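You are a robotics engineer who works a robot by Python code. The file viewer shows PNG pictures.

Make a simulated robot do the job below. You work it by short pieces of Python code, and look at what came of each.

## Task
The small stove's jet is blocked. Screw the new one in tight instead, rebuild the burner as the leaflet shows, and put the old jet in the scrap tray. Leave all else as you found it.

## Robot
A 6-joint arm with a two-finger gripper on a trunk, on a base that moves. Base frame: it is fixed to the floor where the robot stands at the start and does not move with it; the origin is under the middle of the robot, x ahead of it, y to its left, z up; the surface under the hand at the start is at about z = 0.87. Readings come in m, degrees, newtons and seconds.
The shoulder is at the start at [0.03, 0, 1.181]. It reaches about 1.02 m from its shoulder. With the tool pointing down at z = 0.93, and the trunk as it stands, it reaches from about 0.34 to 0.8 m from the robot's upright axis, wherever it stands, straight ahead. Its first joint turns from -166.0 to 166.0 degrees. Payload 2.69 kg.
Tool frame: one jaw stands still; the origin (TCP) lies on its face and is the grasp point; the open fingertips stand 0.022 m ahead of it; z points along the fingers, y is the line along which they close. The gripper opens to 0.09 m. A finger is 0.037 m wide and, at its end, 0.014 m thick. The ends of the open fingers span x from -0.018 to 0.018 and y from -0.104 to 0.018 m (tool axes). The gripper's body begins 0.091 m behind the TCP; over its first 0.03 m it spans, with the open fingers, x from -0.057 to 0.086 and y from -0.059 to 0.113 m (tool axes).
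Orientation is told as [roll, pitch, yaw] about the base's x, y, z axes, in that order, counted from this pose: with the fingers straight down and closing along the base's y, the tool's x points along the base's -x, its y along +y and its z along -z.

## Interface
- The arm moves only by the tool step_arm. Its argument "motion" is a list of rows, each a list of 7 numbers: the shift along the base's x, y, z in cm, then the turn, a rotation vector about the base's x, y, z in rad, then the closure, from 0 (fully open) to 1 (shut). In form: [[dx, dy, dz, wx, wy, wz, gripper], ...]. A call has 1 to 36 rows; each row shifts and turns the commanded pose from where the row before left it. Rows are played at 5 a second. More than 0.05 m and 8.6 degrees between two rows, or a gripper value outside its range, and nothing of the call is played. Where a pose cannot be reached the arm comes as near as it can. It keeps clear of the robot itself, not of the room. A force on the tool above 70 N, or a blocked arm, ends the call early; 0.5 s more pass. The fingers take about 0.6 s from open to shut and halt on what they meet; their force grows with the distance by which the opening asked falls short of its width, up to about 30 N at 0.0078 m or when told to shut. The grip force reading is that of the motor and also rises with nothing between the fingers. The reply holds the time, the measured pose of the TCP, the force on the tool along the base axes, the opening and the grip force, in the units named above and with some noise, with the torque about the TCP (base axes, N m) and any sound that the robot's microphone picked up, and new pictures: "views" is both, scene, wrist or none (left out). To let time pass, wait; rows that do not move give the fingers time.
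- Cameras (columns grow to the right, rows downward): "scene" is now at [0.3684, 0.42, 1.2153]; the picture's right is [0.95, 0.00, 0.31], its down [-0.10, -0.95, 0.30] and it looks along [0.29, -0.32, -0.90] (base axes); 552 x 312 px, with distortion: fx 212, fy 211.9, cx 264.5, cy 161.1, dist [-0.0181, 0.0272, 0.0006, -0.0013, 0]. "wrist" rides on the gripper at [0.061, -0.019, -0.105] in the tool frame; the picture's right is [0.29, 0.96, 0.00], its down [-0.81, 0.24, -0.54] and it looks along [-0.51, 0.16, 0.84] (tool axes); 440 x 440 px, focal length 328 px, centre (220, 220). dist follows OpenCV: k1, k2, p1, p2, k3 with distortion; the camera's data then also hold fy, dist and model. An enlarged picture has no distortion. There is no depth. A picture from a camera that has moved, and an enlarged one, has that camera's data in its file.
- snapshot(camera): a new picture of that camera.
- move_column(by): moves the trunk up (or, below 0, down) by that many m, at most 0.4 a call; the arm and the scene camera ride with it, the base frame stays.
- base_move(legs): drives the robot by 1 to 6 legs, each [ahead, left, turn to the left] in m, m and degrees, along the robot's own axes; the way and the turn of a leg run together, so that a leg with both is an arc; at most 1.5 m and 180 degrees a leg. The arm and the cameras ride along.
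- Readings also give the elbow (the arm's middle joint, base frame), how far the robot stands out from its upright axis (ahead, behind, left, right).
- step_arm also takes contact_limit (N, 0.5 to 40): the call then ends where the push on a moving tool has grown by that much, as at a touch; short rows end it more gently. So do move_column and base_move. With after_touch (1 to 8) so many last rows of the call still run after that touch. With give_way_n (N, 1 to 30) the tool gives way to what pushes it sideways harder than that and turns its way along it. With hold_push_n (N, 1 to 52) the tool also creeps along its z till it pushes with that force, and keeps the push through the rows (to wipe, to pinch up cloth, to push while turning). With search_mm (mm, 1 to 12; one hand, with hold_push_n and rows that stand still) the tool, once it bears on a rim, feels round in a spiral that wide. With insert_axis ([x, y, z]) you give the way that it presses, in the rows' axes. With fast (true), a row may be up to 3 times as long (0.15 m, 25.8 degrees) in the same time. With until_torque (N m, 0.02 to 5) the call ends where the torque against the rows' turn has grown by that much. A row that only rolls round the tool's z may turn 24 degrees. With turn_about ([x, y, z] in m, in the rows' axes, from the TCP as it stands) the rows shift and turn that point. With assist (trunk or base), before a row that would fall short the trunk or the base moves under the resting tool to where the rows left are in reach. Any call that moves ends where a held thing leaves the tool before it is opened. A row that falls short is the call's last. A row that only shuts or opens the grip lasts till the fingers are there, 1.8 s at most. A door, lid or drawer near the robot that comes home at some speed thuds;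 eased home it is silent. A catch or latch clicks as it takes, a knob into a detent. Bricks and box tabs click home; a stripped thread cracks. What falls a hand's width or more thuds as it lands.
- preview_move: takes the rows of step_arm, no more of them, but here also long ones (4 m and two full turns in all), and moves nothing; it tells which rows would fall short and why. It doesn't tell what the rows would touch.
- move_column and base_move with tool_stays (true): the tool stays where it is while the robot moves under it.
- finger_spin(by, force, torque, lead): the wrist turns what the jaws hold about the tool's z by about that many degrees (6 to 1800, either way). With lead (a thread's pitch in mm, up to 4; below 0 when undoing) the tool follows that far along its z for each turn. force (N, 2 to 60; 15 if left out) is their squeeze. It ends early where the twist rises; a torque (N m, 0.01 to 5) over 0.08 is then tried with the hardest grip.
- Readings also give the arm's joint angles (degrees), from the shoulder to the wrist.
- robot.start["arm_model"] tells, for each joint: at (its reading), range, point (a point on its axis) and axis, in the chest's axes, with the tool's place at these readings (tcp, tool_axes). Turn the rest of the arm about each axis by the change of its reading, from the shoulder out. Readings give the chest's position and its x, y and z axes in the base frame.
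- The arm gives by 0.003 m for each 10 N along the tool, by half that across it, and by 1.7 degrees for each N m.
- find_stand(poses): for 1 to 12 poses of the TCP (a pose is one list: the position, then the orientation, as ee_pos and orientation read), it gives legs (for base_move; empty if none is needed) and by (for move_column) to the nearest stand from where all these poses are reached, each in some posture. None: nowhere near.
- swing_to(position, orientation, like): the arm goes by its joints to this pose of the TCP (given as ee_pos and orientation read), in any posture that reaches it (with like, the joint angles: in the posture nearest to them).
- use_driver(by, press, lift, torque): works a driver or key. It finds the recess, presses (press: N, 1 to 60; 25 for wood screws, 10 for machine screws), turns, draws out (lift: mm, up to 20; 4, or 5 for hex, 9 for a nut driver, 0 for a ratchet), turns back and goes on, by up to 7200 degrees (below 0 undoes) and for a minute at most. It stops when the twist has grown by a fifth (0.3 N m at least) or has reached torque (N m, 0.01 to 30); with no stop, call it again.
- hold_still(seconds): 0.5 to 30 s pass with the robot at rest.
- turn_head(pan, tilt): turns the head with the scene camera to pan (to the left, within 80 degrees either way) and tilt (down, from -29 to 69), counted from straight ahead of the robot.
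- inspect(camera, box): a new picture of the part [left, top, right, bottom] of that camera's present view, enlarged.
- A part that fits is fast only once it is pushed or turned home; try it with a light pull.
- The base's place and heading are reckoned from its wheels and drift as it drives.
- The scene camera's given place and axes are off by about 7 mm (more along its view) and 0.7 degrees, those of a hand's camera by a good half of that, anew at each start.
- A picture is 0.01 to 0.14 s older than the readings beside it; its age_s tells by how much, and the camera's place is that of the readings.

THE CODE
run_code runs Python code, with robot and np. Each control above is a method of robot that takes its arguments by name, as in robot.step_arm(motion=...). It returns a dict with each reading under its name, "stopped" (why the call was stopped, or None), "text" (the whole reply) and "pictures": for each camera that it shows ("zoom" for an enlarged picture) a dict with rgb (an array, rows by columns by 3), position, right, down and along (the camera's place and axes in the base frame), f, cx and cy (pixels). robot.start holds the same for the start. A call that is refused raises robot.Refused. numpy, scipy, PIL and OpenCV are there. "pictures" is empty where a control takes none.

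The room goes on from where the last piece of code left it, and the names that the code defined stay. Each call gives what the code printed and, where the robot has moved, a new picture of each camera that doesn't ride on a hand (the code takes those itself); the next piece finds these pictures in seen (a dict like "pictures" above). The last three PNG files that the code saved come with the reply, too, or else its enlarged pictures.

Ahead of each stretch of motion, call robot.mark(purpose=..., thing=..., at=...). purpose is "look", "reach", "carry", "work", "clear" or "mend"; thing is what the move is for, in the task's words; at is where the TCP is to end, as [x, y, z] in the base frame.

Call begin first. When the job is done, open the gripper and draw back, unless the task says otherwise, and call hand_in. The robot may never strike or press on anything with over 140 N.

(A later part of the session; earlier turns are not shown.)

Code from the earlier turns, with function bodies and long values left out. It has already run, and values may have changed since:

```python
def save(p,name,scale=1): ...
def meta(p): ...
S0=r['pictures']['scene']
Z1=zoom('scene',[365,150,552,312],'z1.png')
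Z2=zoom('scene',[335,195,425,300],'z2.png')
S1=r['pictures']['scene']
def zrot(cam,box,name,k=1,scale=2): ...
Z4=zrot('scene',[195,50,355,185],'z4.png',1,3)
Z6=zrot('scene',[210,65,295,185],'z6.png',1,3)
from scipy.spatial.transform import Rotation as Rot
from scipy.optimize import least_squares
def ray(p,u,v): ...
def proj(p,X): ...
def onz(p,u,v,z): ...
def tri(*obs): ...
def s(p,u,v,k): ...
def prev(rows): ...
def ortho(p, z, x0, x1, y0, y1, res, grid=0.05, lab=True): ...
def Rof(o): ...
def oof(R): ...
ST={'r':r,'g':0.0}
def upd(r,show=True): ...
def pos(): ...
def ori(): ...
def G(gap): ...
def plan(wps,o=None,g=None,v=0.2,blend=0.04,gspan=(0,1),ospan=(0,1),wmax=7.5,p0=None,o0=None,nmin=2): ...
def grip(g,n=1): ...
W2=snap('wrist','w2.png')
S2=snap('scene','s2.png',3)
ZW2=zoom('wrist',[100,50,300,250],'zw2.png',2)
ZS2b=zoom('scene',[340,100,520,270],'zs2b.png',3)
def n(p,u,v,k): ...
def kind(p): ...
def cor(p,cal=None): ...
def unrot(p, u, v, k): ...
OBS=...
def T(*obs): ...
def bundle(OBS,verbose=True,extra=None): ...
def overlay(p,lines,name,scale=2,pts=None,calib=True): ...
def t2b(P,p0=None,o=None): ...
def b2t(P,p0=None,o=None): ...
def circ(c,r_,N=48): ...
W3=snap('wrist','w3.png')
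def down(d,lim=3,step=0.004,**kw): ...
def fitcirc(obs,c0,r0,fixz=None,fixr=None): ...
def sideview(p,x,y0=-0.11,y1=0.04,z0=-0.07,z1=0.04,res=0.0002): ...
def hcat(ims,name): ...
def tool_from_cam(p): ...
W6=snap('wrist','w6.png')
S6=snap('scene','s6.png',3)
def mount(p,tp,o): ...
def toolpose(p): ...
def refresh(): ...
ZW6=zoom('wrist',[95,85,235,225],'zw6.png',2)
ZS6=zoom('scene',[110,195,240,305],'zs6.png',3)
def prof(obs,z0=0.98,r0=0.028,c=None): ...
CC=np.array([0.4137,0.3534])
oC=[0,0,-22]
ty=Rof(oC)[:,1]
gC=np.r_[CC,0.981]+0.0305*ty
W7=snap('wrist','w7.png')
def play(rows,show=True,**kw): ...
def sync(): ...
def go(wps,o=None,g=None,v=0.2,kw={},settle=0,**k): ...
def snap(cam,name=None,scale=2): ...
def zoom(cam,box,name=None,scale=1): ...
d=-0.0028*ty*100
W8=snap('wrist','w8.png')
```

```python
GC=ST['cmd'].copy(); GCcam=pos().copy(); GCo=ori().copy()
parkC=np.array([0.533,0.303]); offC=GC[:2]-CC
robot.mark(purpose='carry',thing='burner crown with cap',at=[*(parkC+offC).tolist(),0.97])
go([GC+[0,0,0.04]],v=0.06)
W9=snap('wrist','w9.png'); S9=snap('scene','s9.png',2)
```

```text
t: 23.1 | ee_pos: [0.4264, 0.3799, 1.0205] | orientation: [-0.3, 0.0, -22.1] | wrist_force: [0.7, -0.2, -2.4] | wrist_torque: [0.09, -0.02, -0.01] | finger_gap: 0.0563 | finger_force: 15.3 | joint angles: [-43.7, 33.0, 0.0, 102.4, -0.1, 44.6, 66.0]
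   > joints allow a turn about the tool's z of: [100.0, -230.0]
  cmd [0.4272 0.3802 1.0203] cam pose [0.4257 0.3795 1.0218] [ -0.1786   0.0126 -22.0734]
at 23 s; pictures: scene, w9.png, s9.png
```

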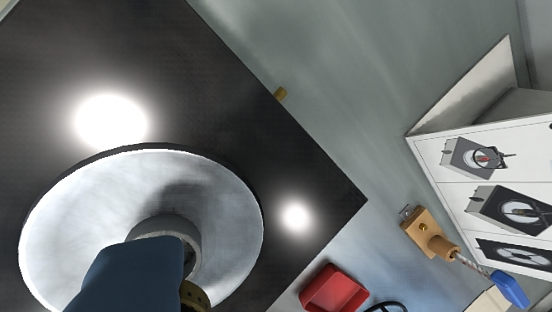

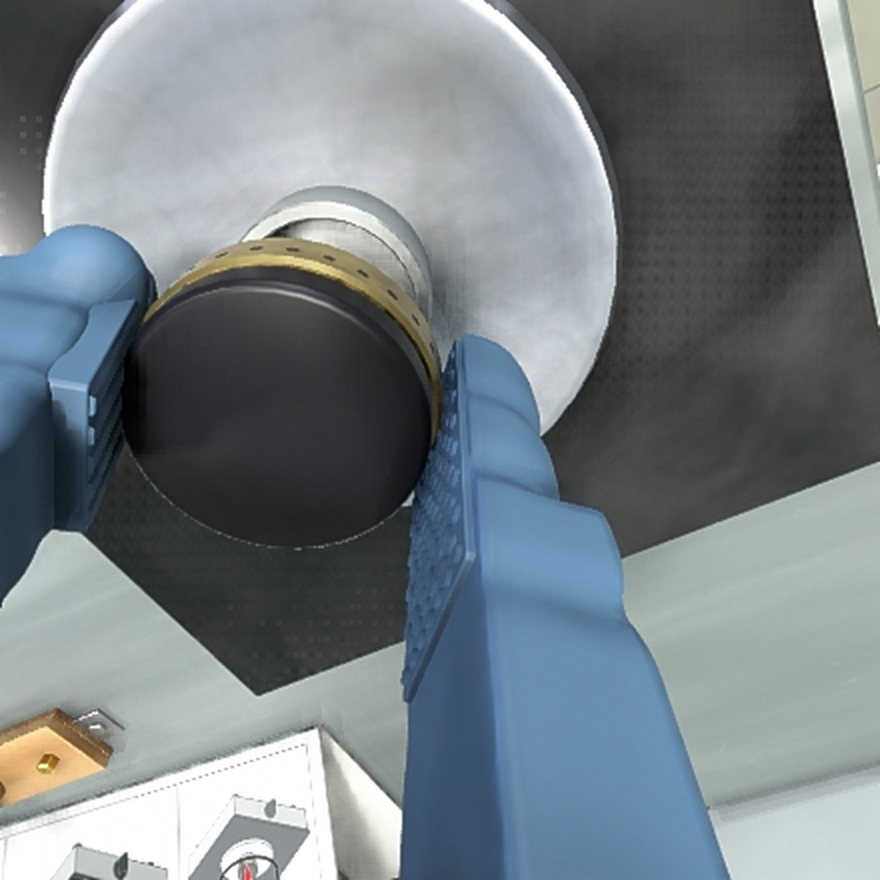

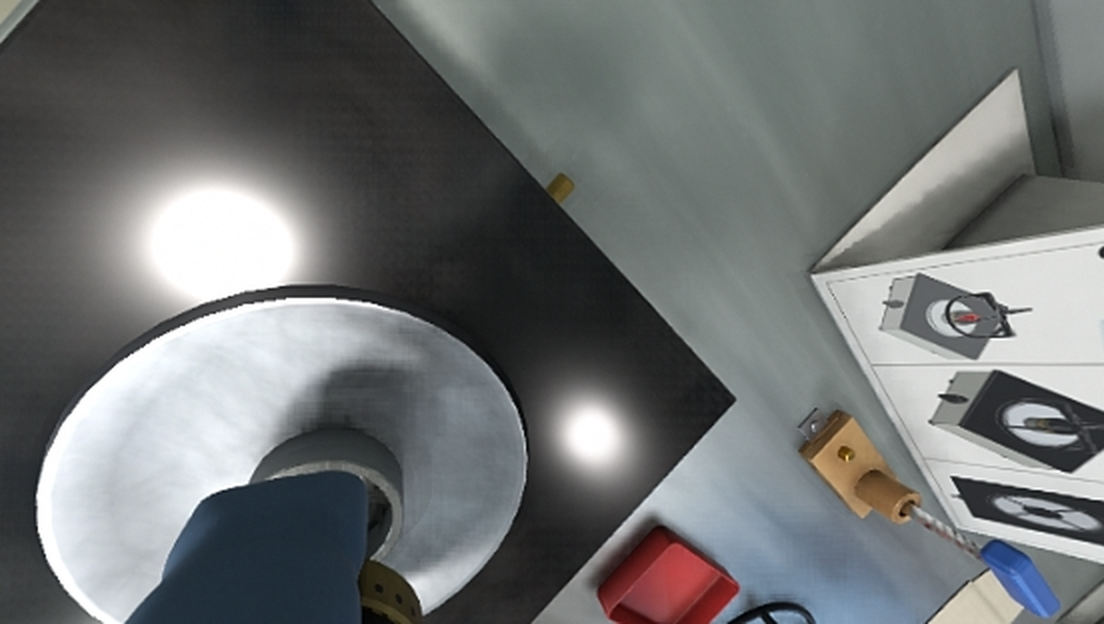

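```python
parkC=np.array([0.294,0.399]); pC=np.r_[parkC+offC,0.984]
robot.mark(purpose='carry',thing='burner crown with cap',at=[pC[0],pC[1],0.971])
go([[pC[0],pC[1],1.02],pC],v=0.12,blend=0.03)
down(0.02,lim=2.5,step=0.003); print(refresh())
W10=snap('wrist','w10.png'); S10=snap('scene','s10.png',2)
```

```text
t: 25.1 | ee_pos: [0.3083, 0.4258, 0.9837] | orientation: [-0.3, 0.0, -22.1] | wrist_force: [0.0, 0.3, -3.1] | wrist_torque: [0.08, -0.02, -0.03] | finger_gap: 0.0563 | finger_force: 15.1 | joint angles: [-57.0, 32.6, 0.0, 111.1, 0.0, 36.4, 79.2]
   > joints allow a turn about the tool's z of: [90.0, -250.0]
  cmd [0.3075 0.4258 0.984 ] cam pose [0.3069 0.4259 0.9828] [ -0.1714   0.1132 -22.1445]
t: 26.8 | ee_pos: [0.3075, 0.4267, 0.9721] | orientation: [-0.3, 0.0, -22.0] | wrist_force: [0.1, 1.1, -1.1] | wrist_torque: [0.12, -0.01, 0.01] | finger_gap: 0.0563 | finger_force: 14.8 | joint angles: [-57.0, 33.8, 0.0, 111.2, 0.0, 35.0, 79.1] | stopped: stopped in row 6: the force on the tool changed by as much as was asked; the commanded pose now lies on the row's line, as far along as the tool got
   > joints allow a turn about the tool's z of: [90.0, -250.0]
   > stopped in row 6: the force on the tool changed by as much as was asked; the commanded pose now lies on the row's line, as far along as the tool got
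(array([0.306 , 0.4269, 0.9717]), array([ -0.1758,   0.0337, -22.149 ]))
at 27 s; pictures: scene, w10.png, s10.png
```

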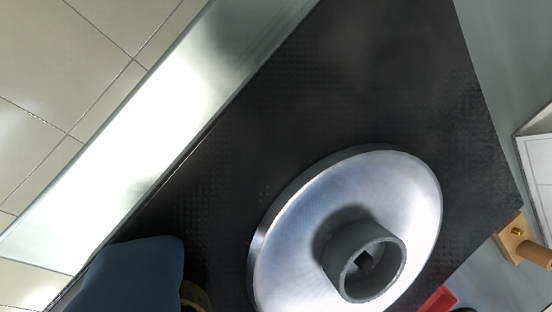

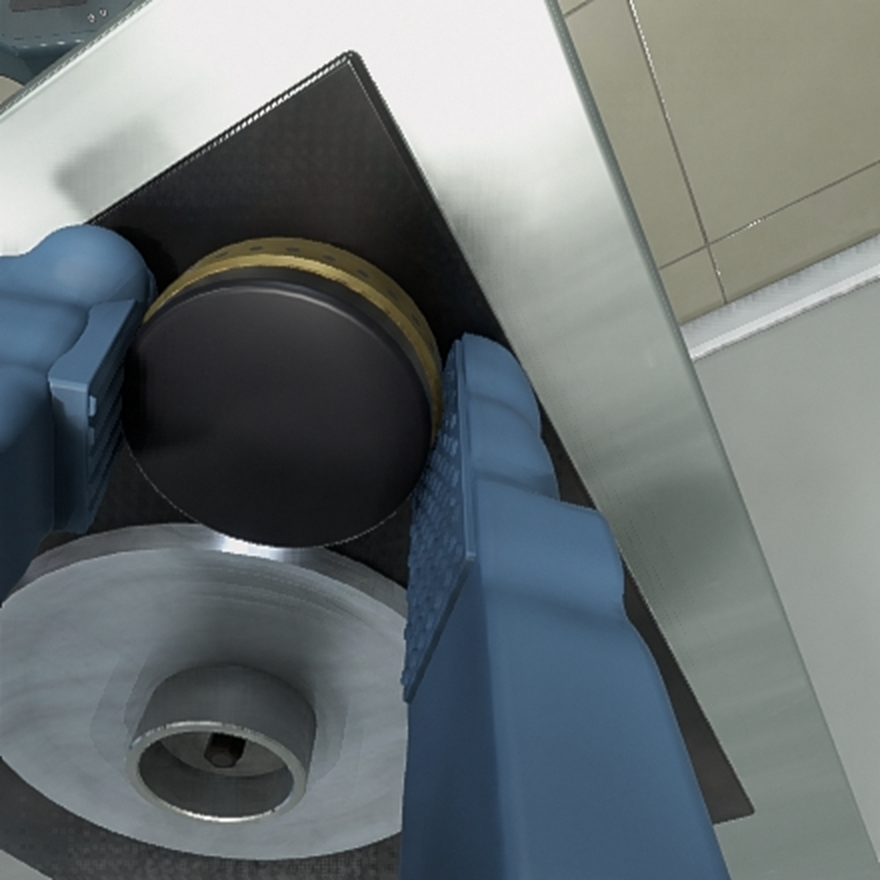

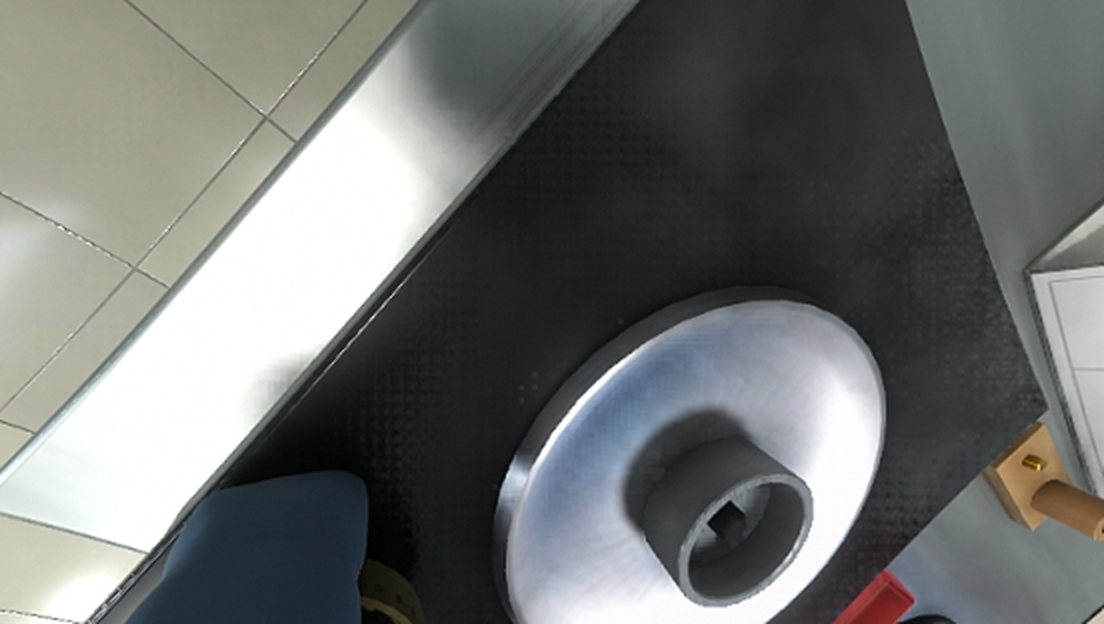

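```python
ZW10=zoom('wrist',[55,320,170,435],'zw10.png',2); ZS10=zoom('scene',[315,215,415,310],'zs10.png',3)
PC=pos().copy()
robot.mark(purpose='clear',thing='burner crown with cap',at=(PC+[0,0,0.06]).tolist())
play([[0,0,0,0,0,0,G(0.0555)],[0,0,0,0,0,0,G(0.059)],[0,0,0,0,0,0,G(0.063)],[0,0,0,0,0,0,G(0.068)]])
W11=snap('wrist','w11.png')
```

```text
t: 27.9 | ee_pos: [0.3073, 0.4262, 0.9721] | orientation: [-0.3, 0.1, -22.0] | wrist_force: [-1.2, -0.6, 1.6] | wrist_torque: [0.02, -0.01, -0.02] | finger_gap: 0.0682 | finger_force: 0.1 | joint angles: [-57.0, 33.8, 0.0, 111.2, 0.0, 35.0, 79.0]
   > mean force: [0.14, 0.44, 0.57]
   > joints allow a turn about the tool's z of: [90.0, -250.0]
at 28 s; pictures: scene, zw10.png, zs10.png, w11.png
```

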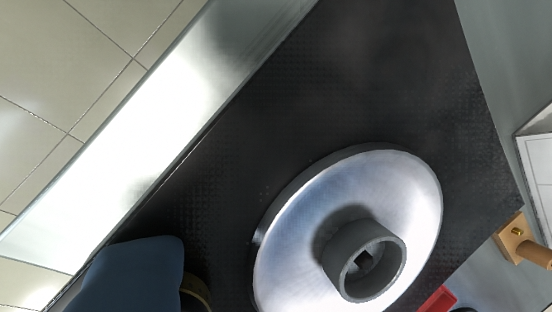

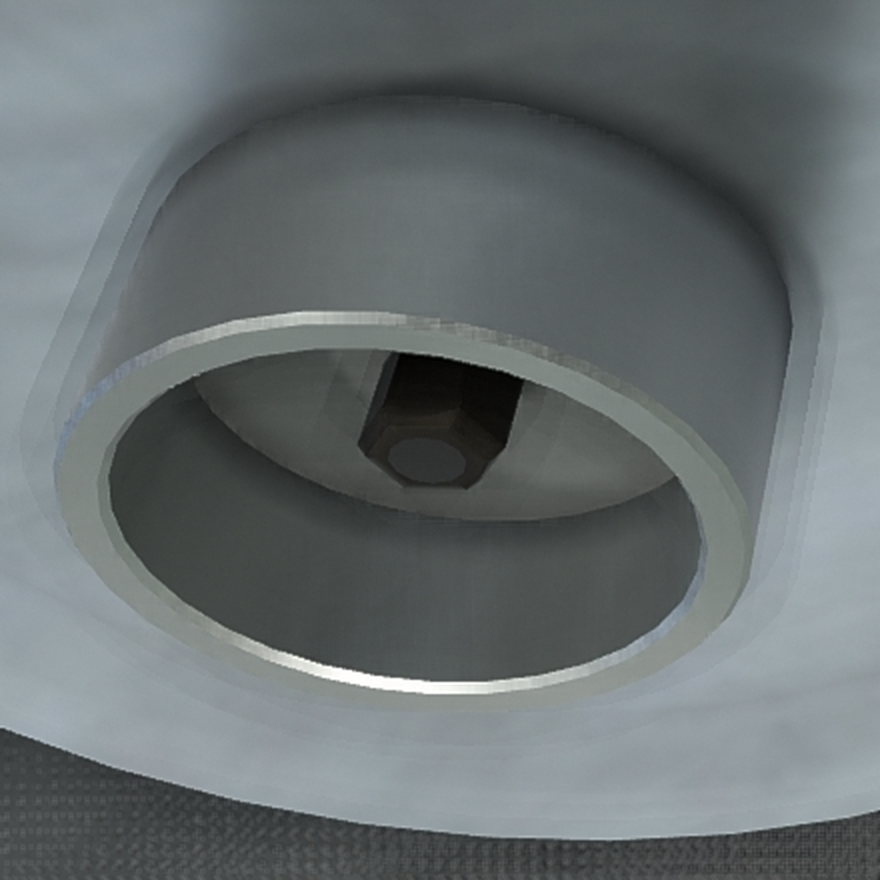

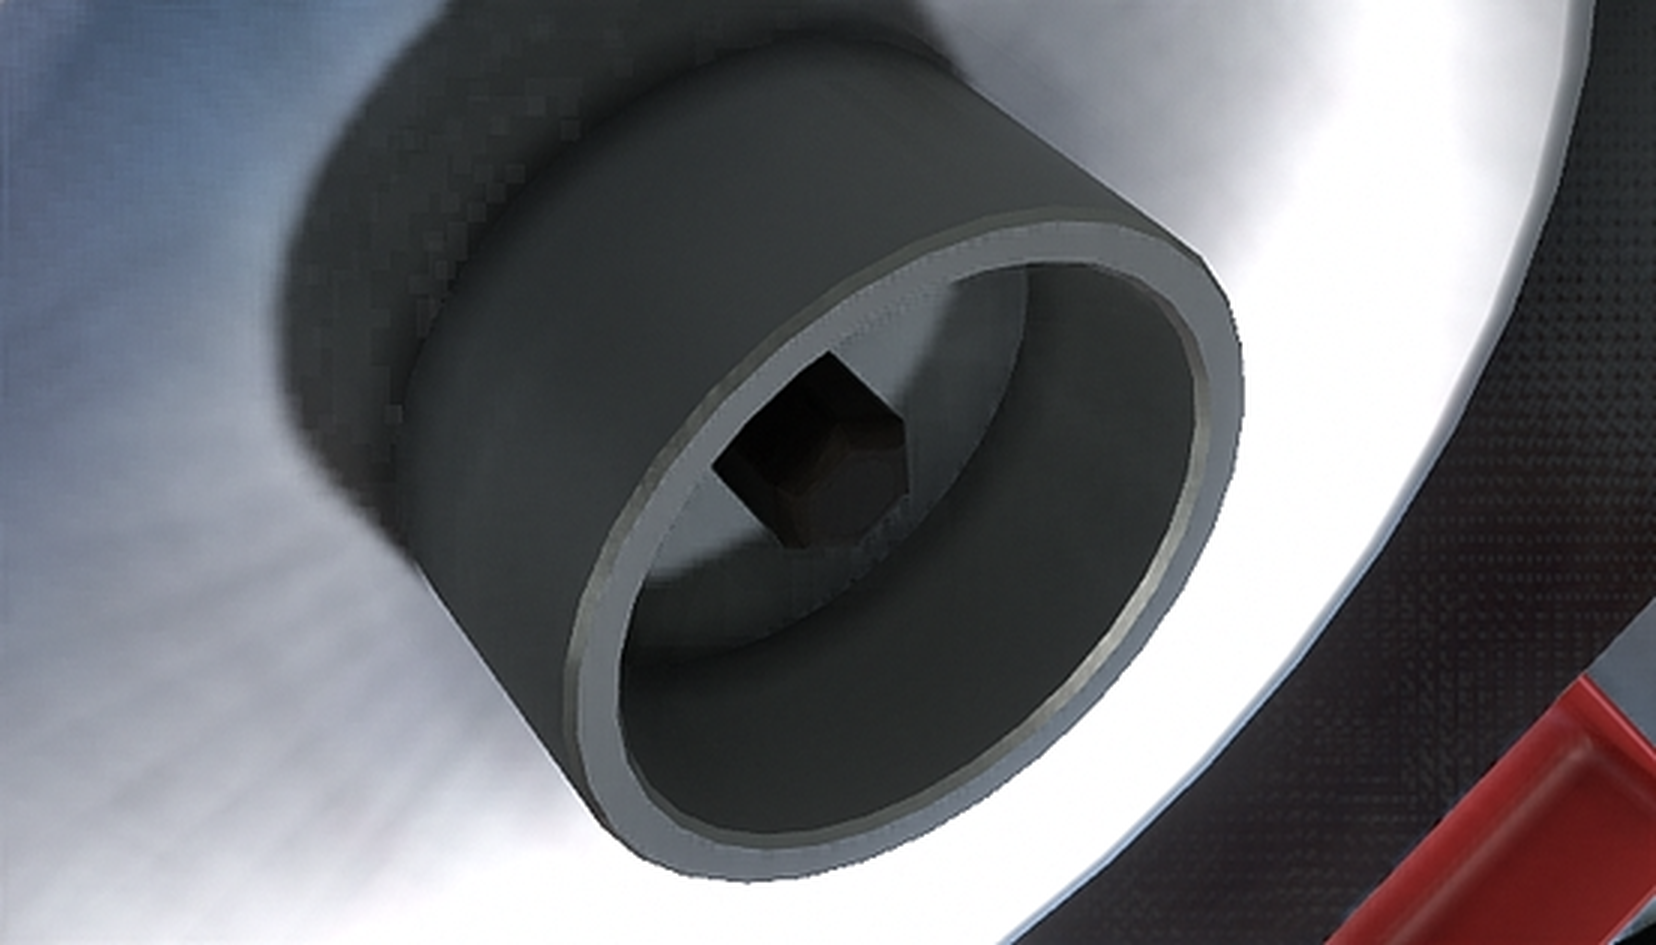

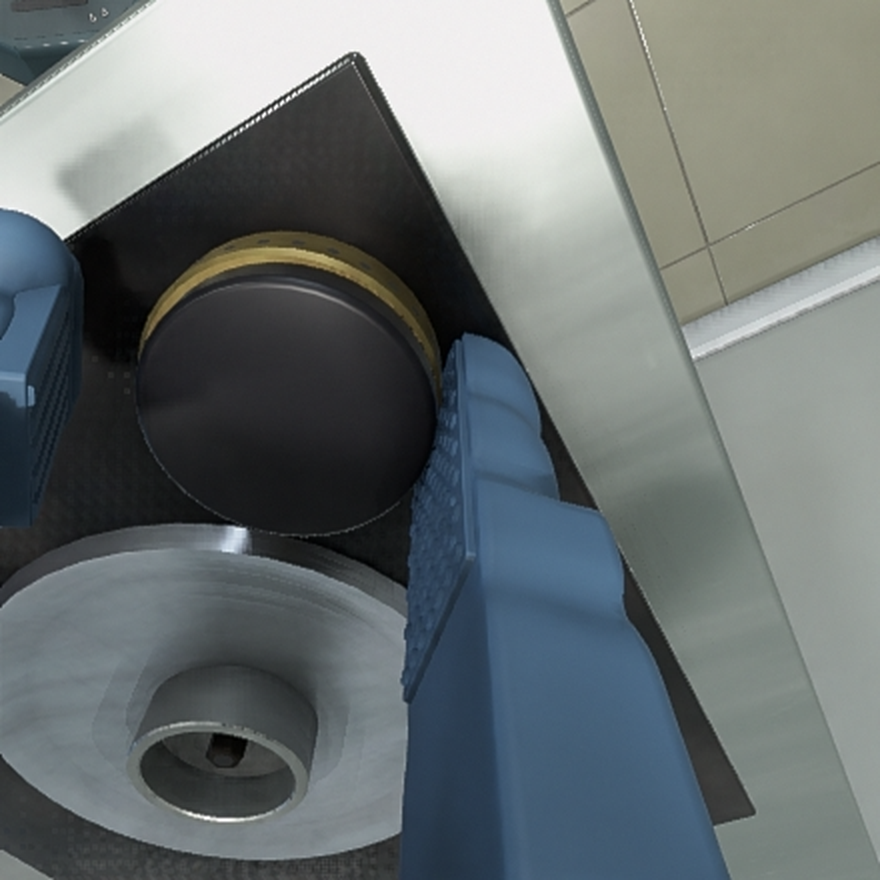

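```python
OBS['old']=[n(ZW10,427,459,2),n(ZS10,858,491,3)]
OBS['FL']+=[n(W10,352,52,2)]
OBS['BL']+=[n(W10,754,813,2)]
OBS['BR']+=[n(W9,259,695,2),n(S9,736,400,2),n(S10,1047,411,2),n(W8,227,787,2)]
PT=bundle(OBS)
print('rim inner',fitcirc([(ZW10,2,[(110,480),(200,375),(350,349),(520,378),(650,450),(701,550),(620,645),(450,682),(250,640),(140,555)]),(ZS10,3,[(617,690),(660,540),(830,351),(950,281),(1060,262),(1170,315),(1195,420),(1130,600),(950,780),(770,833),(660,795)])],[0.414,0.353,0.97],0.022))
print('rim outer',fitcirc([(ZW10,2,[(55,480),(150,620),(300,685),(450,710),(600,692),(720,635),(750,560)]),(ZS10,3,[(1243,380),(1200,560),(1050,735),(900,840),(750,882)])],[0.414,0.353,0.97],0.026))
print('floor',prof([(ZW10,2,[(197,378),(260,455),(400,510),(520,520),(620,505),(672,480)]),(ZS10,3,[(1027,270),(1010,380),(940,500),(830,605)])],0.955,0.022))
for z in (PT['old'][2]-0.001,):
    for u,v in [(360,443),(398,401),(462,404),(506,447),(467,489),(403,487)]: P=onz(cor(ZW10),u/2,v/2,z); dd=P-PT['old']; print(np.round(np.hypot(*dd[:2])*1000,1),np.round(np.degrees(np.arctan2(dd[1],dd[0]))))
```

```text
s [ 1.5055  3.9293 -8.8547] [-0.0663 -0.6771  0.2194] +- [1.  1.  0.7] [0.14 0.14 0.07]
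w [ 2.7476 -3.5107 -4.7781] [ 0.4305 -0.1926 -0.2407] +- [1.  1.2 0.9] [0.13 0.15 0.12]
BR [0.5873 0.2878 0.9497] +- [0.8 0.9 1.3] [1.0, 1.3, 1.0, 0.5, 0.5, 0.2, 1.1, 0.4, 0.8, 0.5, 1.4, 0.1, 2.2, 0.6]
FL [0.2388 0.4195 0.947 ] +- [1.1 0.8 1.6] [0.8, 0.7, 0.1]
FR [0.3407 0.1818 0.9485] +- [1.  1.6 2.4] [0.5, 0.2]
BL [0.4842 0.5247 0.949 ] +- [1.4 1.  1.2] [0.8, 1.3, 0.6, 0.6, 0.2]
leaf [0.7206 0.2754 0.8727] +- [1.8 1.3 2.2] [2.4, 0.9, 1.1, 0.7, 0.1, 1.3, 1.8, 2.8, 1.8]
foot [0.8948 0.345  0.8746] +- [4.9 1.6 3.6] [1.1, 1.1, 2.6, 0.9, 0.8, 2.9]
jet [0.7227 0.104  0.8882] +- [2.  2.2 2.3] [0.6, 0.7, 2.2, 0.7, 1.1, 1.4, 1.0]
Btip [0.394  0.3607 1.0036] +- [0.8 0.8 1.2] [0.4, 0.2, 1.1]
Ctip [0.4321 0.3453 1.0039] +- [0.8 0.8 1.3] [0.1, 0.1, 1.0, 1.5]
Atip [0.4049 0.3342 1.0044] +- [0.8 0.8 1.2] [0.1, 0.3, 0.9, 1.0]
Dtip [0.421  0.375  1.0089] +- [0.8 0.8 1.7] [0.0, 0.1]
Cout [0.4929 0.3218 1.0039] +- [0.8 0.9 1.4] [0.2, 0.6, 0.6, 0.3]
Aout [0.3816 0.2752 1.0055] +- [0.8 0.9 1.2] [0.1, 0.7, 1.8]
old [0.4137 0.3535 0.9644] +- [0.8 1.  1.1] [0.1, 0.1]
rim inner (array([0.4132, 0.3538, 0.9701, 0.0219]), array([-0.1, -0. , -0.1, -0. ,  0.2,  0.2, -0.7, -0.4, -0.2, -0.5,  0.1,
       -0.1, -0.4,  0.1,  0.3,  0.4,  0.2,  0.2,  0.7,  0. , -0. ]))
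rim outer (array([0.4132, 0.3538, 0.97  , 0.026 ]), array([-0.2, -0. , -0.5, -0.2, -0.4,  0.4, -0.2,  0.1,  0.9, -0.3,  0.1,
        0.2]))
floor (array([0.9567, 0.0213]), array([-0.5,  0. , -0.5, -0.5,  0.1,  0.3,  0.2,  0.1,  0.1,  0.6]))
5.4 -102.0
6.2 -172.0
6.7 144.0
6.0 87.0
5.7 15.0
6.0 -36.0
at 28 s; pictures: none, as the robot has not moved
```

```python
print('stand top',T(n(ZS2b,1062,682,3),n(Z2,269,172,1),unrot(Z6,780,974,3),n(W2,27,797,2),n(S6,1336,748,3),n(S9,907,509,2)))
print('handle L',T(n(ZS2b,1268,748,3),n(Z2,336,201,1),unrot(Z6,783,858,3)))
print('handle R',T(n(ZS2b,1338,872,3),n(Z2,354,273,1),unrot(Z6,915,790,3)))
print('block corners',T(n(ZS2b,939,463,3),n(Z2,245,57,1),unrot(Z6,545,1093,3),n(W6,76,700,2)),T(n(ZS2b,835,571,3),n(Z2,192,94,1),unrot(Z6,654,1184,3),n(W6,109,751,2)))
print('leaflet top L/R on plane'); 
print(T(unrot(Z4,28,320,3)),) if False else None
print('leaf grid',T(n(ZS2b,1617,286,3),n(Z1,369,116,1),unrot(Z6,358,663,3)),T(n(ZS2b,985,335,3),n(Z1,226,94,1),unrot(Z6,410,1057,3)))
print('tray rim',T(n(ZS2b,515,752,3),n(S6,990,783,3),n(Z1,62,160,1)),T(n(S2,1110,775,3),n(S6,1096,865,3),n(S1,550,588,3),n(S0,946,793,3)),T(n(S2,1033,857,3),n(S1,482,668,3),n(S0,864,846,3)))
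```

```text
stand top (array([0.7443, 0.0495, 0.9161]), [0.5, 0.5, 0.3, 2.2, 1.4, 0.4])
handle L (array([0.7319, 0.0832, 0.981 ]), [0.8, 1.1, 0.4])
handle R (array([0.757 , 0.0152, 0.9873]), [0.1, 1.7, 1.5])
block corners (array([0.7701, 0.096 , 0.8394]), [10.4, 11.1, 11.3, 25.7]) (array([0.6363, 0.1798, 0.9466]), [9.8, 13.2, 13.4, 17.6])
leaflet top L/R on plane
leaf grid (array([0.819 , 0.199 , 0.9959]), [0.5, 0.6, 0.2]) (array([0.7589, 0.1758, 0.8834]), [0.6, 1.1, 0.7])
tray rim (array([0.5518, 0.1213, 0.8767]), [5.7, 2.4, 3.7]) (array([0.5909, 0.0375, 0.8923]), [0.3, 0.5, 0.2, 0.4]) (array([0.5221, 0.0114, 0.8943]), [0.8, 0.5, 1.2])
at 28 s; pictures: none, as the robot has not moved
```

```python
DK=np.array([0.7443,0.0495]); oD=[0,0,-69]; tyD=Rof(oD)[:,1]
hov=np.r_[DK,1.035]+0.014*tyD
robot.mark(purpose='reach',thing='socket key',at=(np.r_[DK,0.976]+0.01*tyD).tolist())
c=ST['cmd']
rows=plan([c+0.002*ty+[0,0,0.085],[0.68,0.09,1.075],hov],o=oD,g=G(0.040),gspan=(0.2,0.8),ospan=(0.12,0.9),v=0.25,blend=0.05,p0=c,o0=oof(ST['cmdR']))
print(robot.preview_move(motion=[[float(x) for x in q] for q in rows])['text'])
go([c+0.002*ty+[0,0,0.085],[0.68,0.09,1.075],hov],o=oD,g=G(0.040),gspan=(0.2,0.8),ospan=(0.12,0.9),v=0.25,blend=0.05,settle=1)
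W12=snap('wrist','w12.png'); S12=snap('scene','s12.png',3)
```

```text
every row is in reach
t: 32.5 | ee_pos: [0.7572, 0.0539, 1.0349] | orientation: [0.4, -0.1, -69.0] | wrist_force: [0.2, -0.5, -0.3] | wrist_torque: [-0.02, 0.01, 0.02] | finger_gap: 0.0404 | finger_force: 0.1 | joint angles: [-4.2, 56.1, 0.0, 54.9, 0.0, 68.3, 73.3]
   > joints allow a turn about the tool's z of: [90.0, -240.0]
  cmd [0.7574 0.0545 1.035 ] cam pose [0.7575 0.0545 1.0356] [  0.334   -0.1183 -68.9894]
at 32 s; pictures: scene, w12.png, s12.png
```

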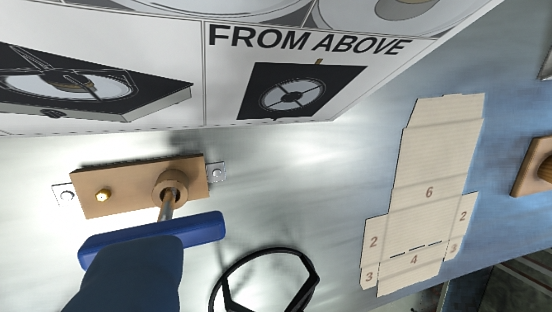

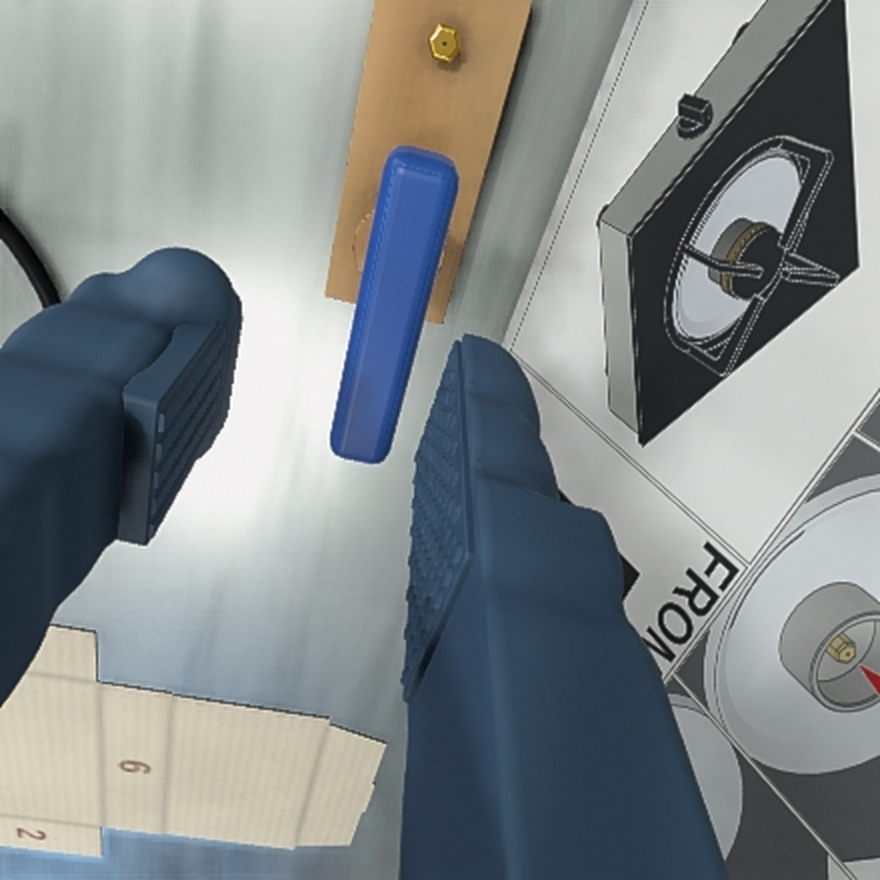

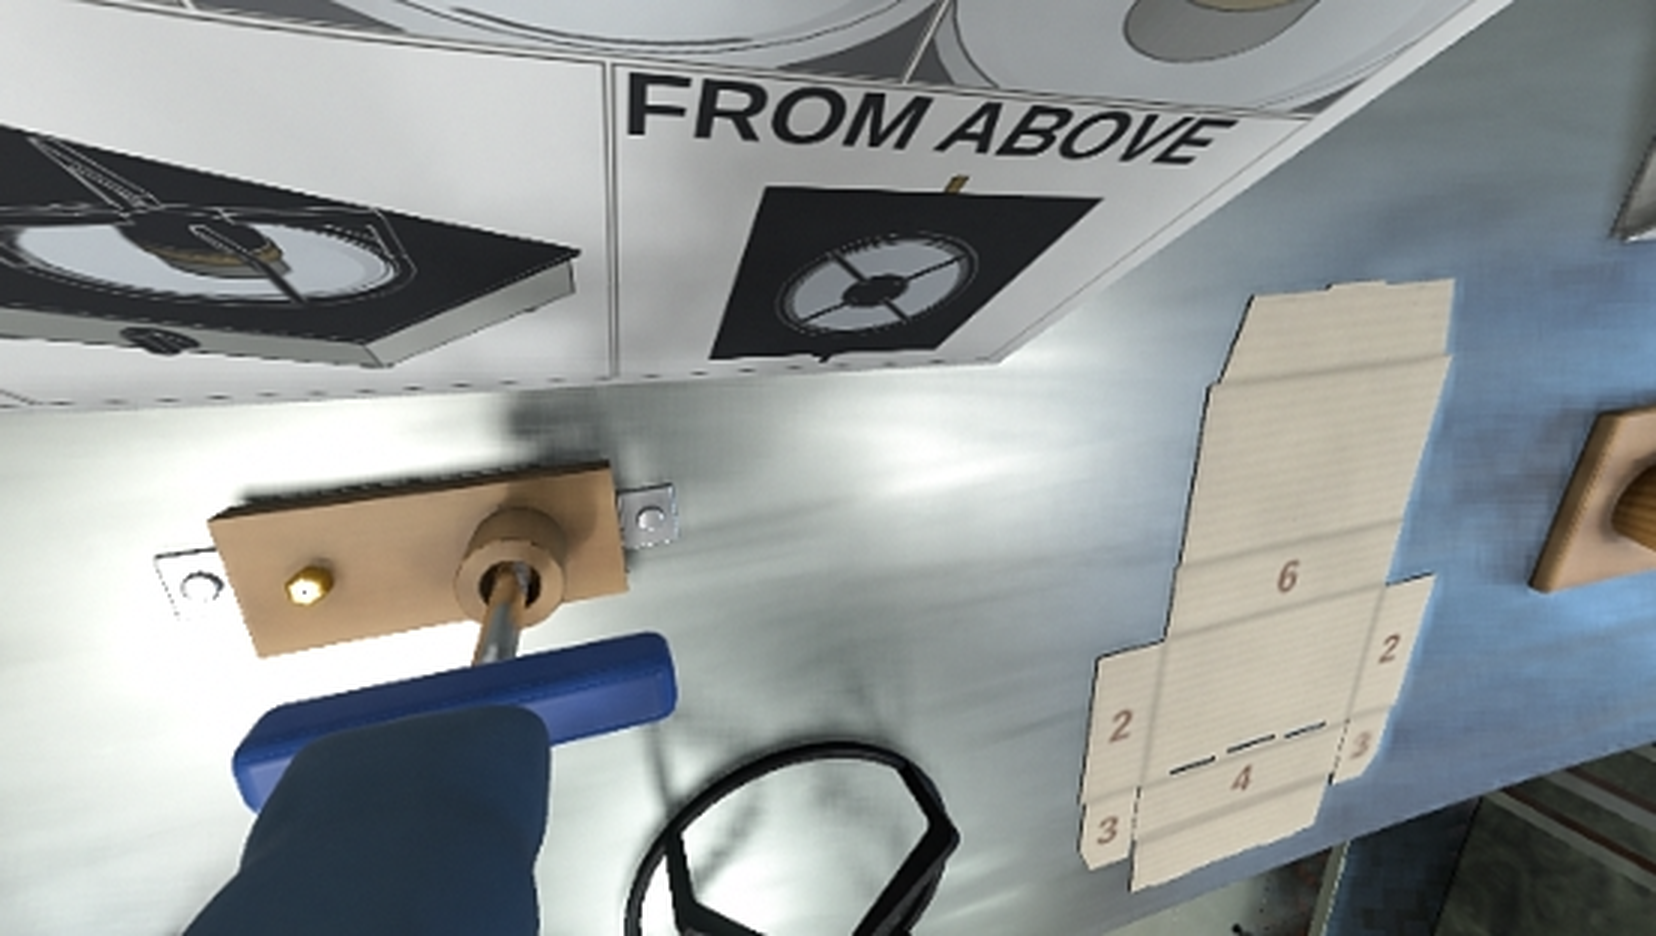

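```python
ZW12=zoom('wrist',[85,5,315,235],'zw12.png',2); ZS12=zoom('scene',[60,150,240,280],'zs12.png',3); ZW12b=zoom('wrist',[186,0,259,73],'zw12b.png',2)
```

```text
at 32 s; pictures: zw12.png, zs12.png, zw12b.png
```

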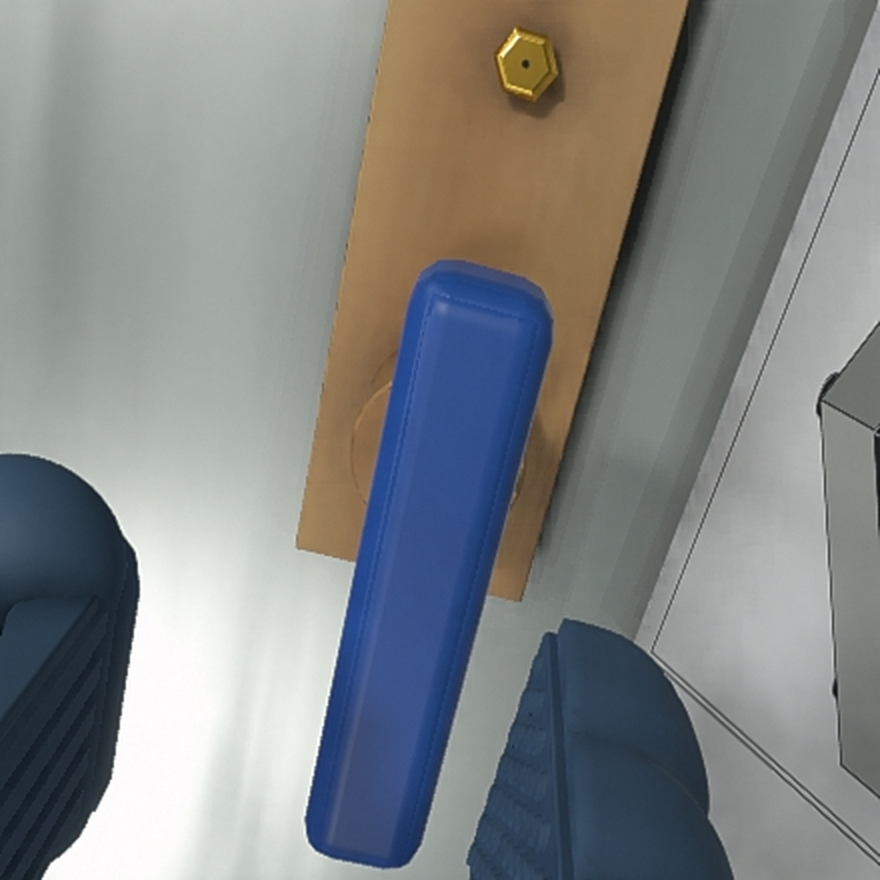

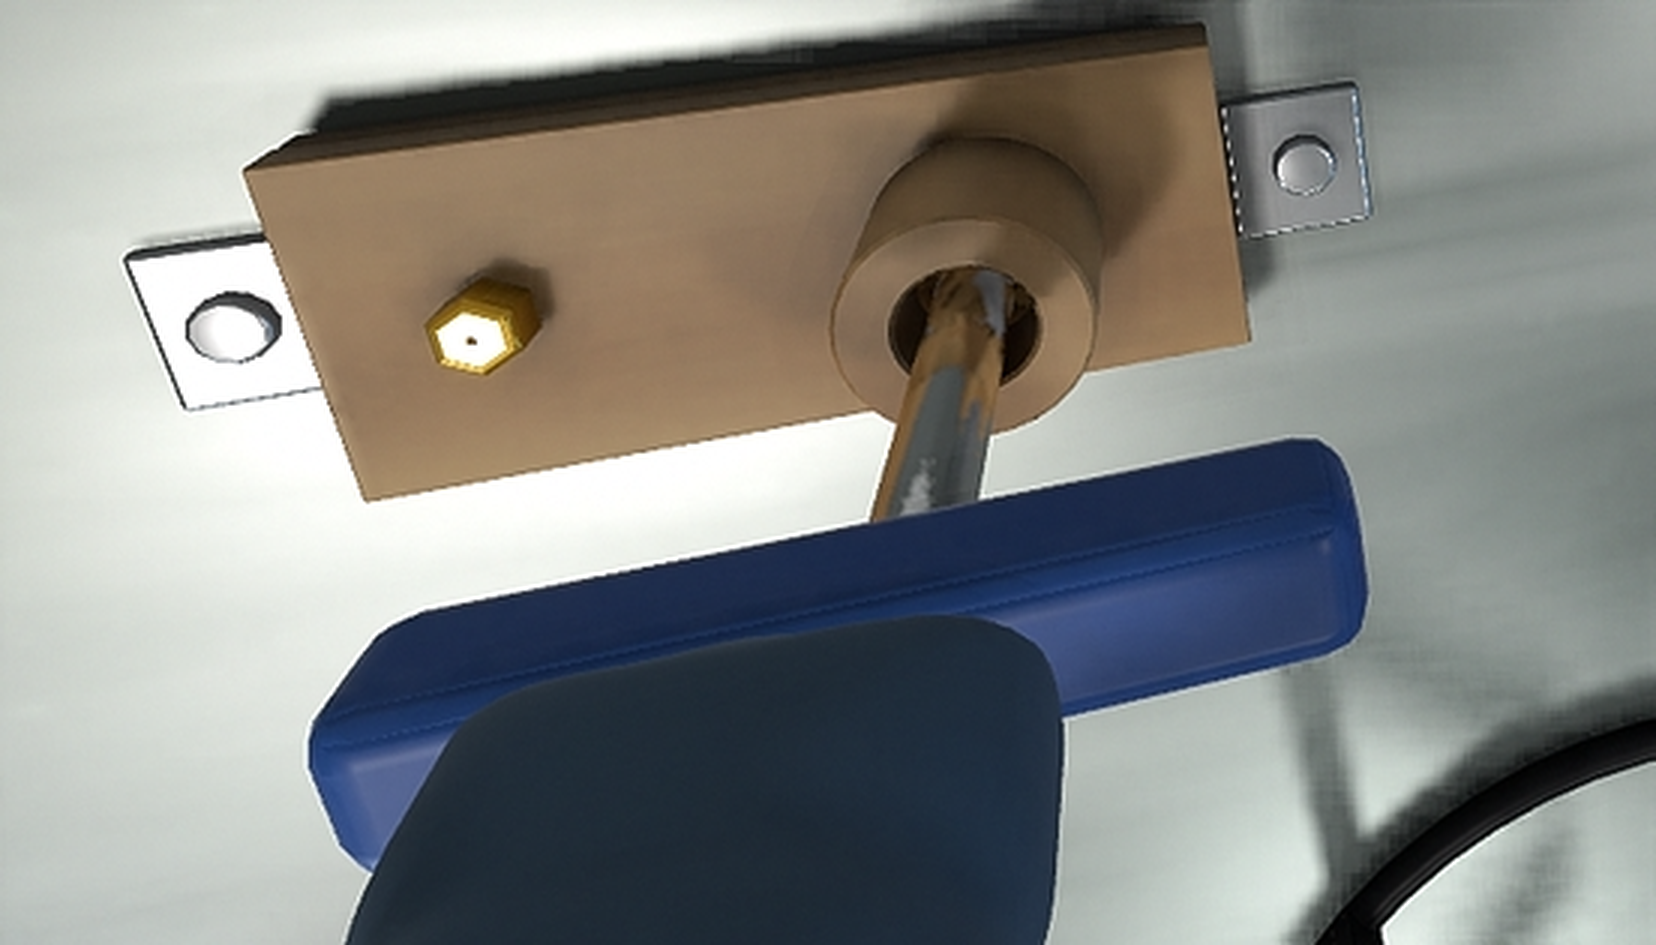

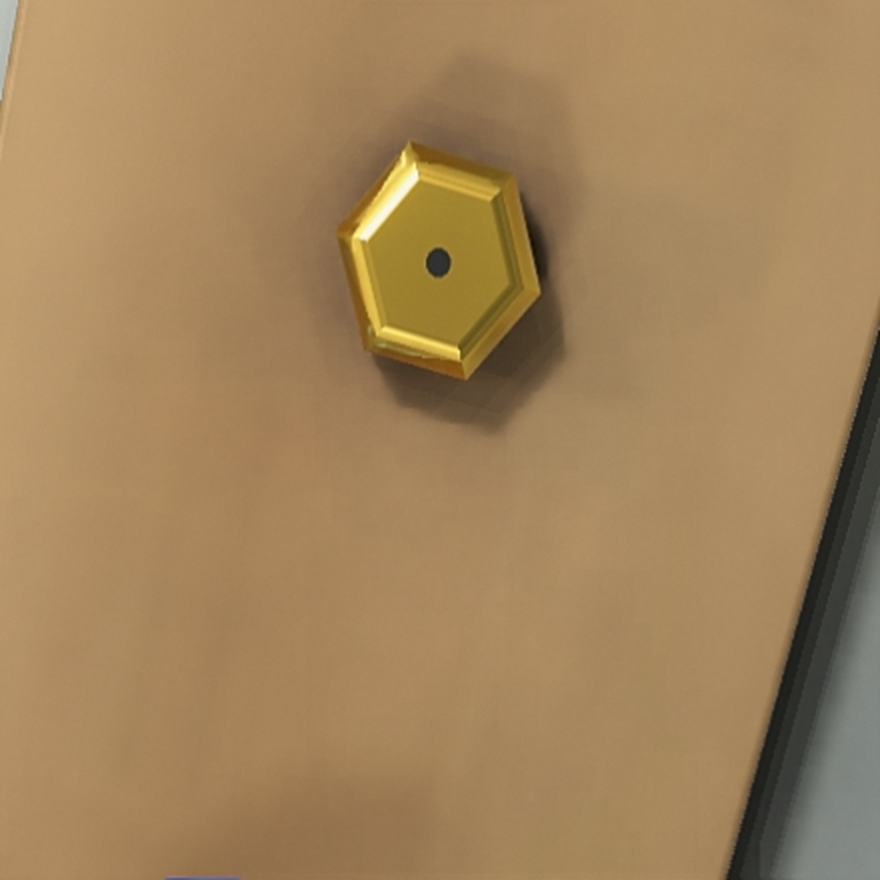

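```python
OBS['jet']+=[n(ZW12b,438,262,2),n(ZS12,471,341,3)]
OBS['bRB']=[n(ZS12,1206,44,3),n(ZW12,522,601,2)]
OBS['bRF']=[n(ZS12,1250,341,3),n(ZW12,296,547,2),unrot(Z6,853,1044,3)]
OBS['bLB']=[n(ZS12,245,172,3),n(ZS2b,939,463,3),n(Z2,245,57,1),unrot(Z6,545,1093,3)]
OBS['bLF']=[n(ZS12,367,500,3),n(ZS2b,835,571,3),n(Z2,192,94,1),unrot(Z6,654,1184,3)]
OBS['stand']=[n(ZS12,965,328,3),n(ZS2b,1062,682,3),n(Z2,269,172,1),unrot(Z6,780,974,3),n(W2,27,797,2)]
OBS['lf1']=[n(S12,578,252,3),n(W12,641,444,2),n(ZS2b,1403,579,3)]
OBS['lf2']=[n(S12,610,62,3),n(W12,748,565,2)]
PT=bundle(OBS)
print('stand top',fitcirc([(ZS12,3,[(833,330),(870,250),(965,219),(1060,255),(1095,325),(1050,412),(865,402)]),(ZW12,2,[(352,455),(367,402),(362,495),(521,480)])],[0.744,0.05,0.916],0.015))
print('hole',fitcirc([(ZS12,3,[(888,330),(920,280),(1010,278),(1042,325),(1015,375),(905,370)])],[0.744,0.05,0.916],0.008,fixz=PT['stand'][2]))
for u,v in [(410,141),(514,173),(541,292),(466,380),(367,350),(337,234)]:
    P=onz(cor(ZW12b),u/2,v/2,PT['jet'][2]-0.002); dd=P-PT['jet']; print(np.round(np.hypot(*dd[:2])*1000,1),np.round(np.degrees(np.arctan2(dd[1],dd[0]))))
```

```text
s [ 2.4268  6.0207 -9.7863] [ 0.1539 -0.5541  0.112 ] +- [0.9 0.8 0.5] [0.1  0.08 0.05]
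w [ 1.8355 -1.7185 -7.0346] [ 0.477  -0.0108 -0.3256] +- [0.8 1.  0.7] [0.1  0.13 0.07]
BR [0.5872 0.2879 0.9523] +- [0.8 0.7 0.9] [0.6, 1.3, 0.4, 0.9, 0.6, 0.7, 1.2, 0.4, 0.9, 0.1, 1.7, 0.2, 2.2, 0.5]
FL [0.239  0.4186 0.9476] +- [0.8 0.7 1.4] [1.5, 2.6, 0.0]
FR [0.342  0.1805 0.9487] +- [0.8 1.5 2.3] [1.0, 0.4]
BL [0.484  0.5247 0.952 ] +- [1.2 0.8 1.1] [1.1, 1.3, 0.8, 0.7, 0.2]
leaf [0.7196 0.2764 0.8762] +- [1.7 1.  1.7] [2.5, 1.3, 0.8, 0.3, 0.6, 1.1, 1.7, 2.3, 1.4]
foot [0.8903 0.3466 0.8802] +- [4.6 1.3 2.9] [0.4, 1.9, 2.8, 0.7, 0.8, 3.1]
jet [0.72   0.108  0.8935] +- [0.8 0.6 0.8] [0.6, 1.3, 2.6, 0.9, 0.6, 1.6, 1.8, 0.4, 0.6]
Btip [0.3946 0.36   1.0061] +- [0.7 0.7 1. ] [0.3, 0.3, 1.2]
Ctip [0.4325 0.345  1.0066] +- [0.7 0.7 1. ] [0.2, 0.1, 1.5, 1.7]
Atip [0.4054 0.3339 1.0071] +- [0.7 0.7 1. ] [0.4, 0.3, 0.8, 1.0]
Dtip [0.4214 0.3744 1.0123] +- [0.7 0.7 1.5] [0.1, 0.1]
Cout [0.4928 0.3219 1.007 ] +- [0.8 0.7 1.1] [0.2, 0.8, 0.7, 0.6]
Aout [0.3825 0.2749 1.0077] +- [0.7 0.7 1. ] [0.2, 0.3, 1.5]
old [0.4137 0.3536 0.967 ] +- [0.8 0.8 0.8] [0.2, 0.1]
bRB [0.782  0.0282 0.8861] +- [0.7 0.7 1.4] [0.3, 0.4]
bRF [0.7364 0.0083 0.8863] +- [0.7 0.7 1.1] [0.5, 0.6, 0.3]
bLB [0.7347 0.1377 0.8863] +- [0.8 0.7 0.9] [0.3, 1.0, 0.9, 0.5]
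bLF [0.6891 0.118  0.8859] +- [0.8 0.7 0.9] [0.6, 1.6, 4.1, 2.0]
stand [0.7457 0.0504 0.9181] +- [0.8 0.7 0.9] [0.3, 0.8, 0.6, 0.6, 3.3]
lf1 [0.847  0.0566 0.9531] +- [0.8 0.8 1.1] [0.2, 0.6, 0.9]
lf2 [0.8746 0.0587 0.997 ] +- [0.8 0.8 1.2] [0.0, 0.1]
stand top (array([0.7448, 0.0502, 0.9166, 0.0157]), array([-0.1,  0.4,  0. , -0.3, -0.1,  0.1, -0.2, -0. , -0.1,  0.3, -0.1]))
hole (array([0.7457, 0.0504, 0.916 , 0.009 ]), array([ 0.1, -0.1, -0.1,  0.2, -0.1, -0. ]))
5.6 146.0
5.5 83.0
5.7 21.0
6.1 -39.0
6.1 -95.0
5.8 -152.0
at 32 s; pictures: none, as the robot has not moved
```

```python
def rbox(x,rad=0.004):
    cx,cy,zt,L,w,h,a=x; pts=[]
    sph=np.array([[np.cos(t)*np.cos(f),np.sin(t)*np.cos(f),np.sin(f)] for t in np.linspace(0,2*np.pi,16,endpoint=False) for f in np.linspace(-np.pi/2,np.pi/2,9)])*rad
    for sx in(-1,1):
        for sy in(-1,1):
            for sz in(-1,1): pts.append(sph+[sx*(L/2-rad),sy*(w/2-rad),sz*(h/2-rad)-h/2])
    P=np.vstack(pts)@Rot.from_euler('z',a).as_matrix().T+[cx,cy,zt]; return P
def sil_res(P,p,k,pts):
    uv=(proj(cor(p),P)*k); from scipy.spatial import ConvexHull
    eq=ConvexHull(uv).equations
    return [(eq[:,:2]@np.array(q,float)+eq[:,2]).max() for q in pts]
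sil=[(ZW12,2,[(406,320),(360,545),(308,815),(551,335),(500,540),(422,845),(360,865),(485,269),(420,275),(318,850),(410,862)]),
     (ZS12,3,[(440,607),(870,522),(1290,439),(1070,715),(1320,656),(311,765),(1367,590),(1347,475),(345,680),(345,850)]),
     (ZS2b,3,[(1203,745),(1240,711),(1290,733),(1330,805),(1358,857),(1325,884),(1255,830)])]
f=lambda x: np.concatenate([sil_res(rbox(x),p,k,pts) for p,k,pts in sil])
s_=least_squares(f,[0.745,0.05,0.987,0.08,0.016,0.018,np.radians(-68)],x_scale=[1e-3]*6+[0.01],loss='soft_l1',f_scale=3); H=s_.x; print(H,np.degrees(H[6]),np.round(s_.fun))
print(b2t(H[:3]))
```

```text
[ 0.7455  0.0502  0.9896  0.0841  0.0175  0.0174 -1.1586] -66.38390249543689 [ 1.  2.  1. -2. -0.  0.  6. -2.  0.  2.  0.  4.  1. -1. -2. -1. -0. -1.
 -1.  1.  1. -2. -3. -2. -4.  1. -1. -2.]
[ 0.0004 -0.013   0.046 ]
at 32 s; pictures: none, as the robot has not moved
```

```python
oD=[0,0,-66.4]; tyD=Rof(oD)[:,1]
gD=np.r_[H[:2],0.9825]+0.0098*tyD
robot.mark(purpose='reach',thing='socket key',at=gD.tolist())
go([gD+0.003*tyD+[0,0,0.02],gD],o=oD,g=G(0.032),v=0.08,blend=0.012,settle=1)
grip(1.0); print(refresh())
W13=snap('wrist','w13.png'); S13=snap('scene','s13.png',2)
```

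```text
t: 33.9 | ee_pos: [0.7539, 0.0539, 0.9834] | orientation: [0.2, 0.0, -66.8] | wrist_force: [0.3, 0.0, 0.2] | wrist_torque: [0.01, -0.02, 0.02] | finger_gap: 0.0316 | finger_force: 0.1 | joint angles: [-4.3, 58.9, 0.0, 57.5, 0.0, 63.3, 71.1]
   > joints allow a turn about the tool's z of: [100.0, -240.0]
  cmd [0.7545 0.0541 0.9825] cam pose [0.7542 0.054  0.9836] [ -0.0458  -0.1527 -66.8158]
t: 34.6 | ee_pos: [0.7542, 0.0546, 0.9846] | orientation: [0.1, 0.0, -66.8] | wrist_force: [0.0, 0.1, -0.2] | wrist_torque: [-0.04, -0.01, 0.05] | finger_gap: 0.0169 | finger_force: 30.0 | joint angles: [-4.3, 59.0, 0.0, 57.4, 0.0, 63.3, 71.2]
   > mean force: [-0.05, 0.01, 0.07]
   > joints allow a turn about the tool's z of: [100.0, -240.0]
(array([0.754 , 0.0552, 0.9842]), array([ -0.1155,  -0.003 , -66.8489]))
at 35 s; pictures: scene, w13.png, s13.png
```

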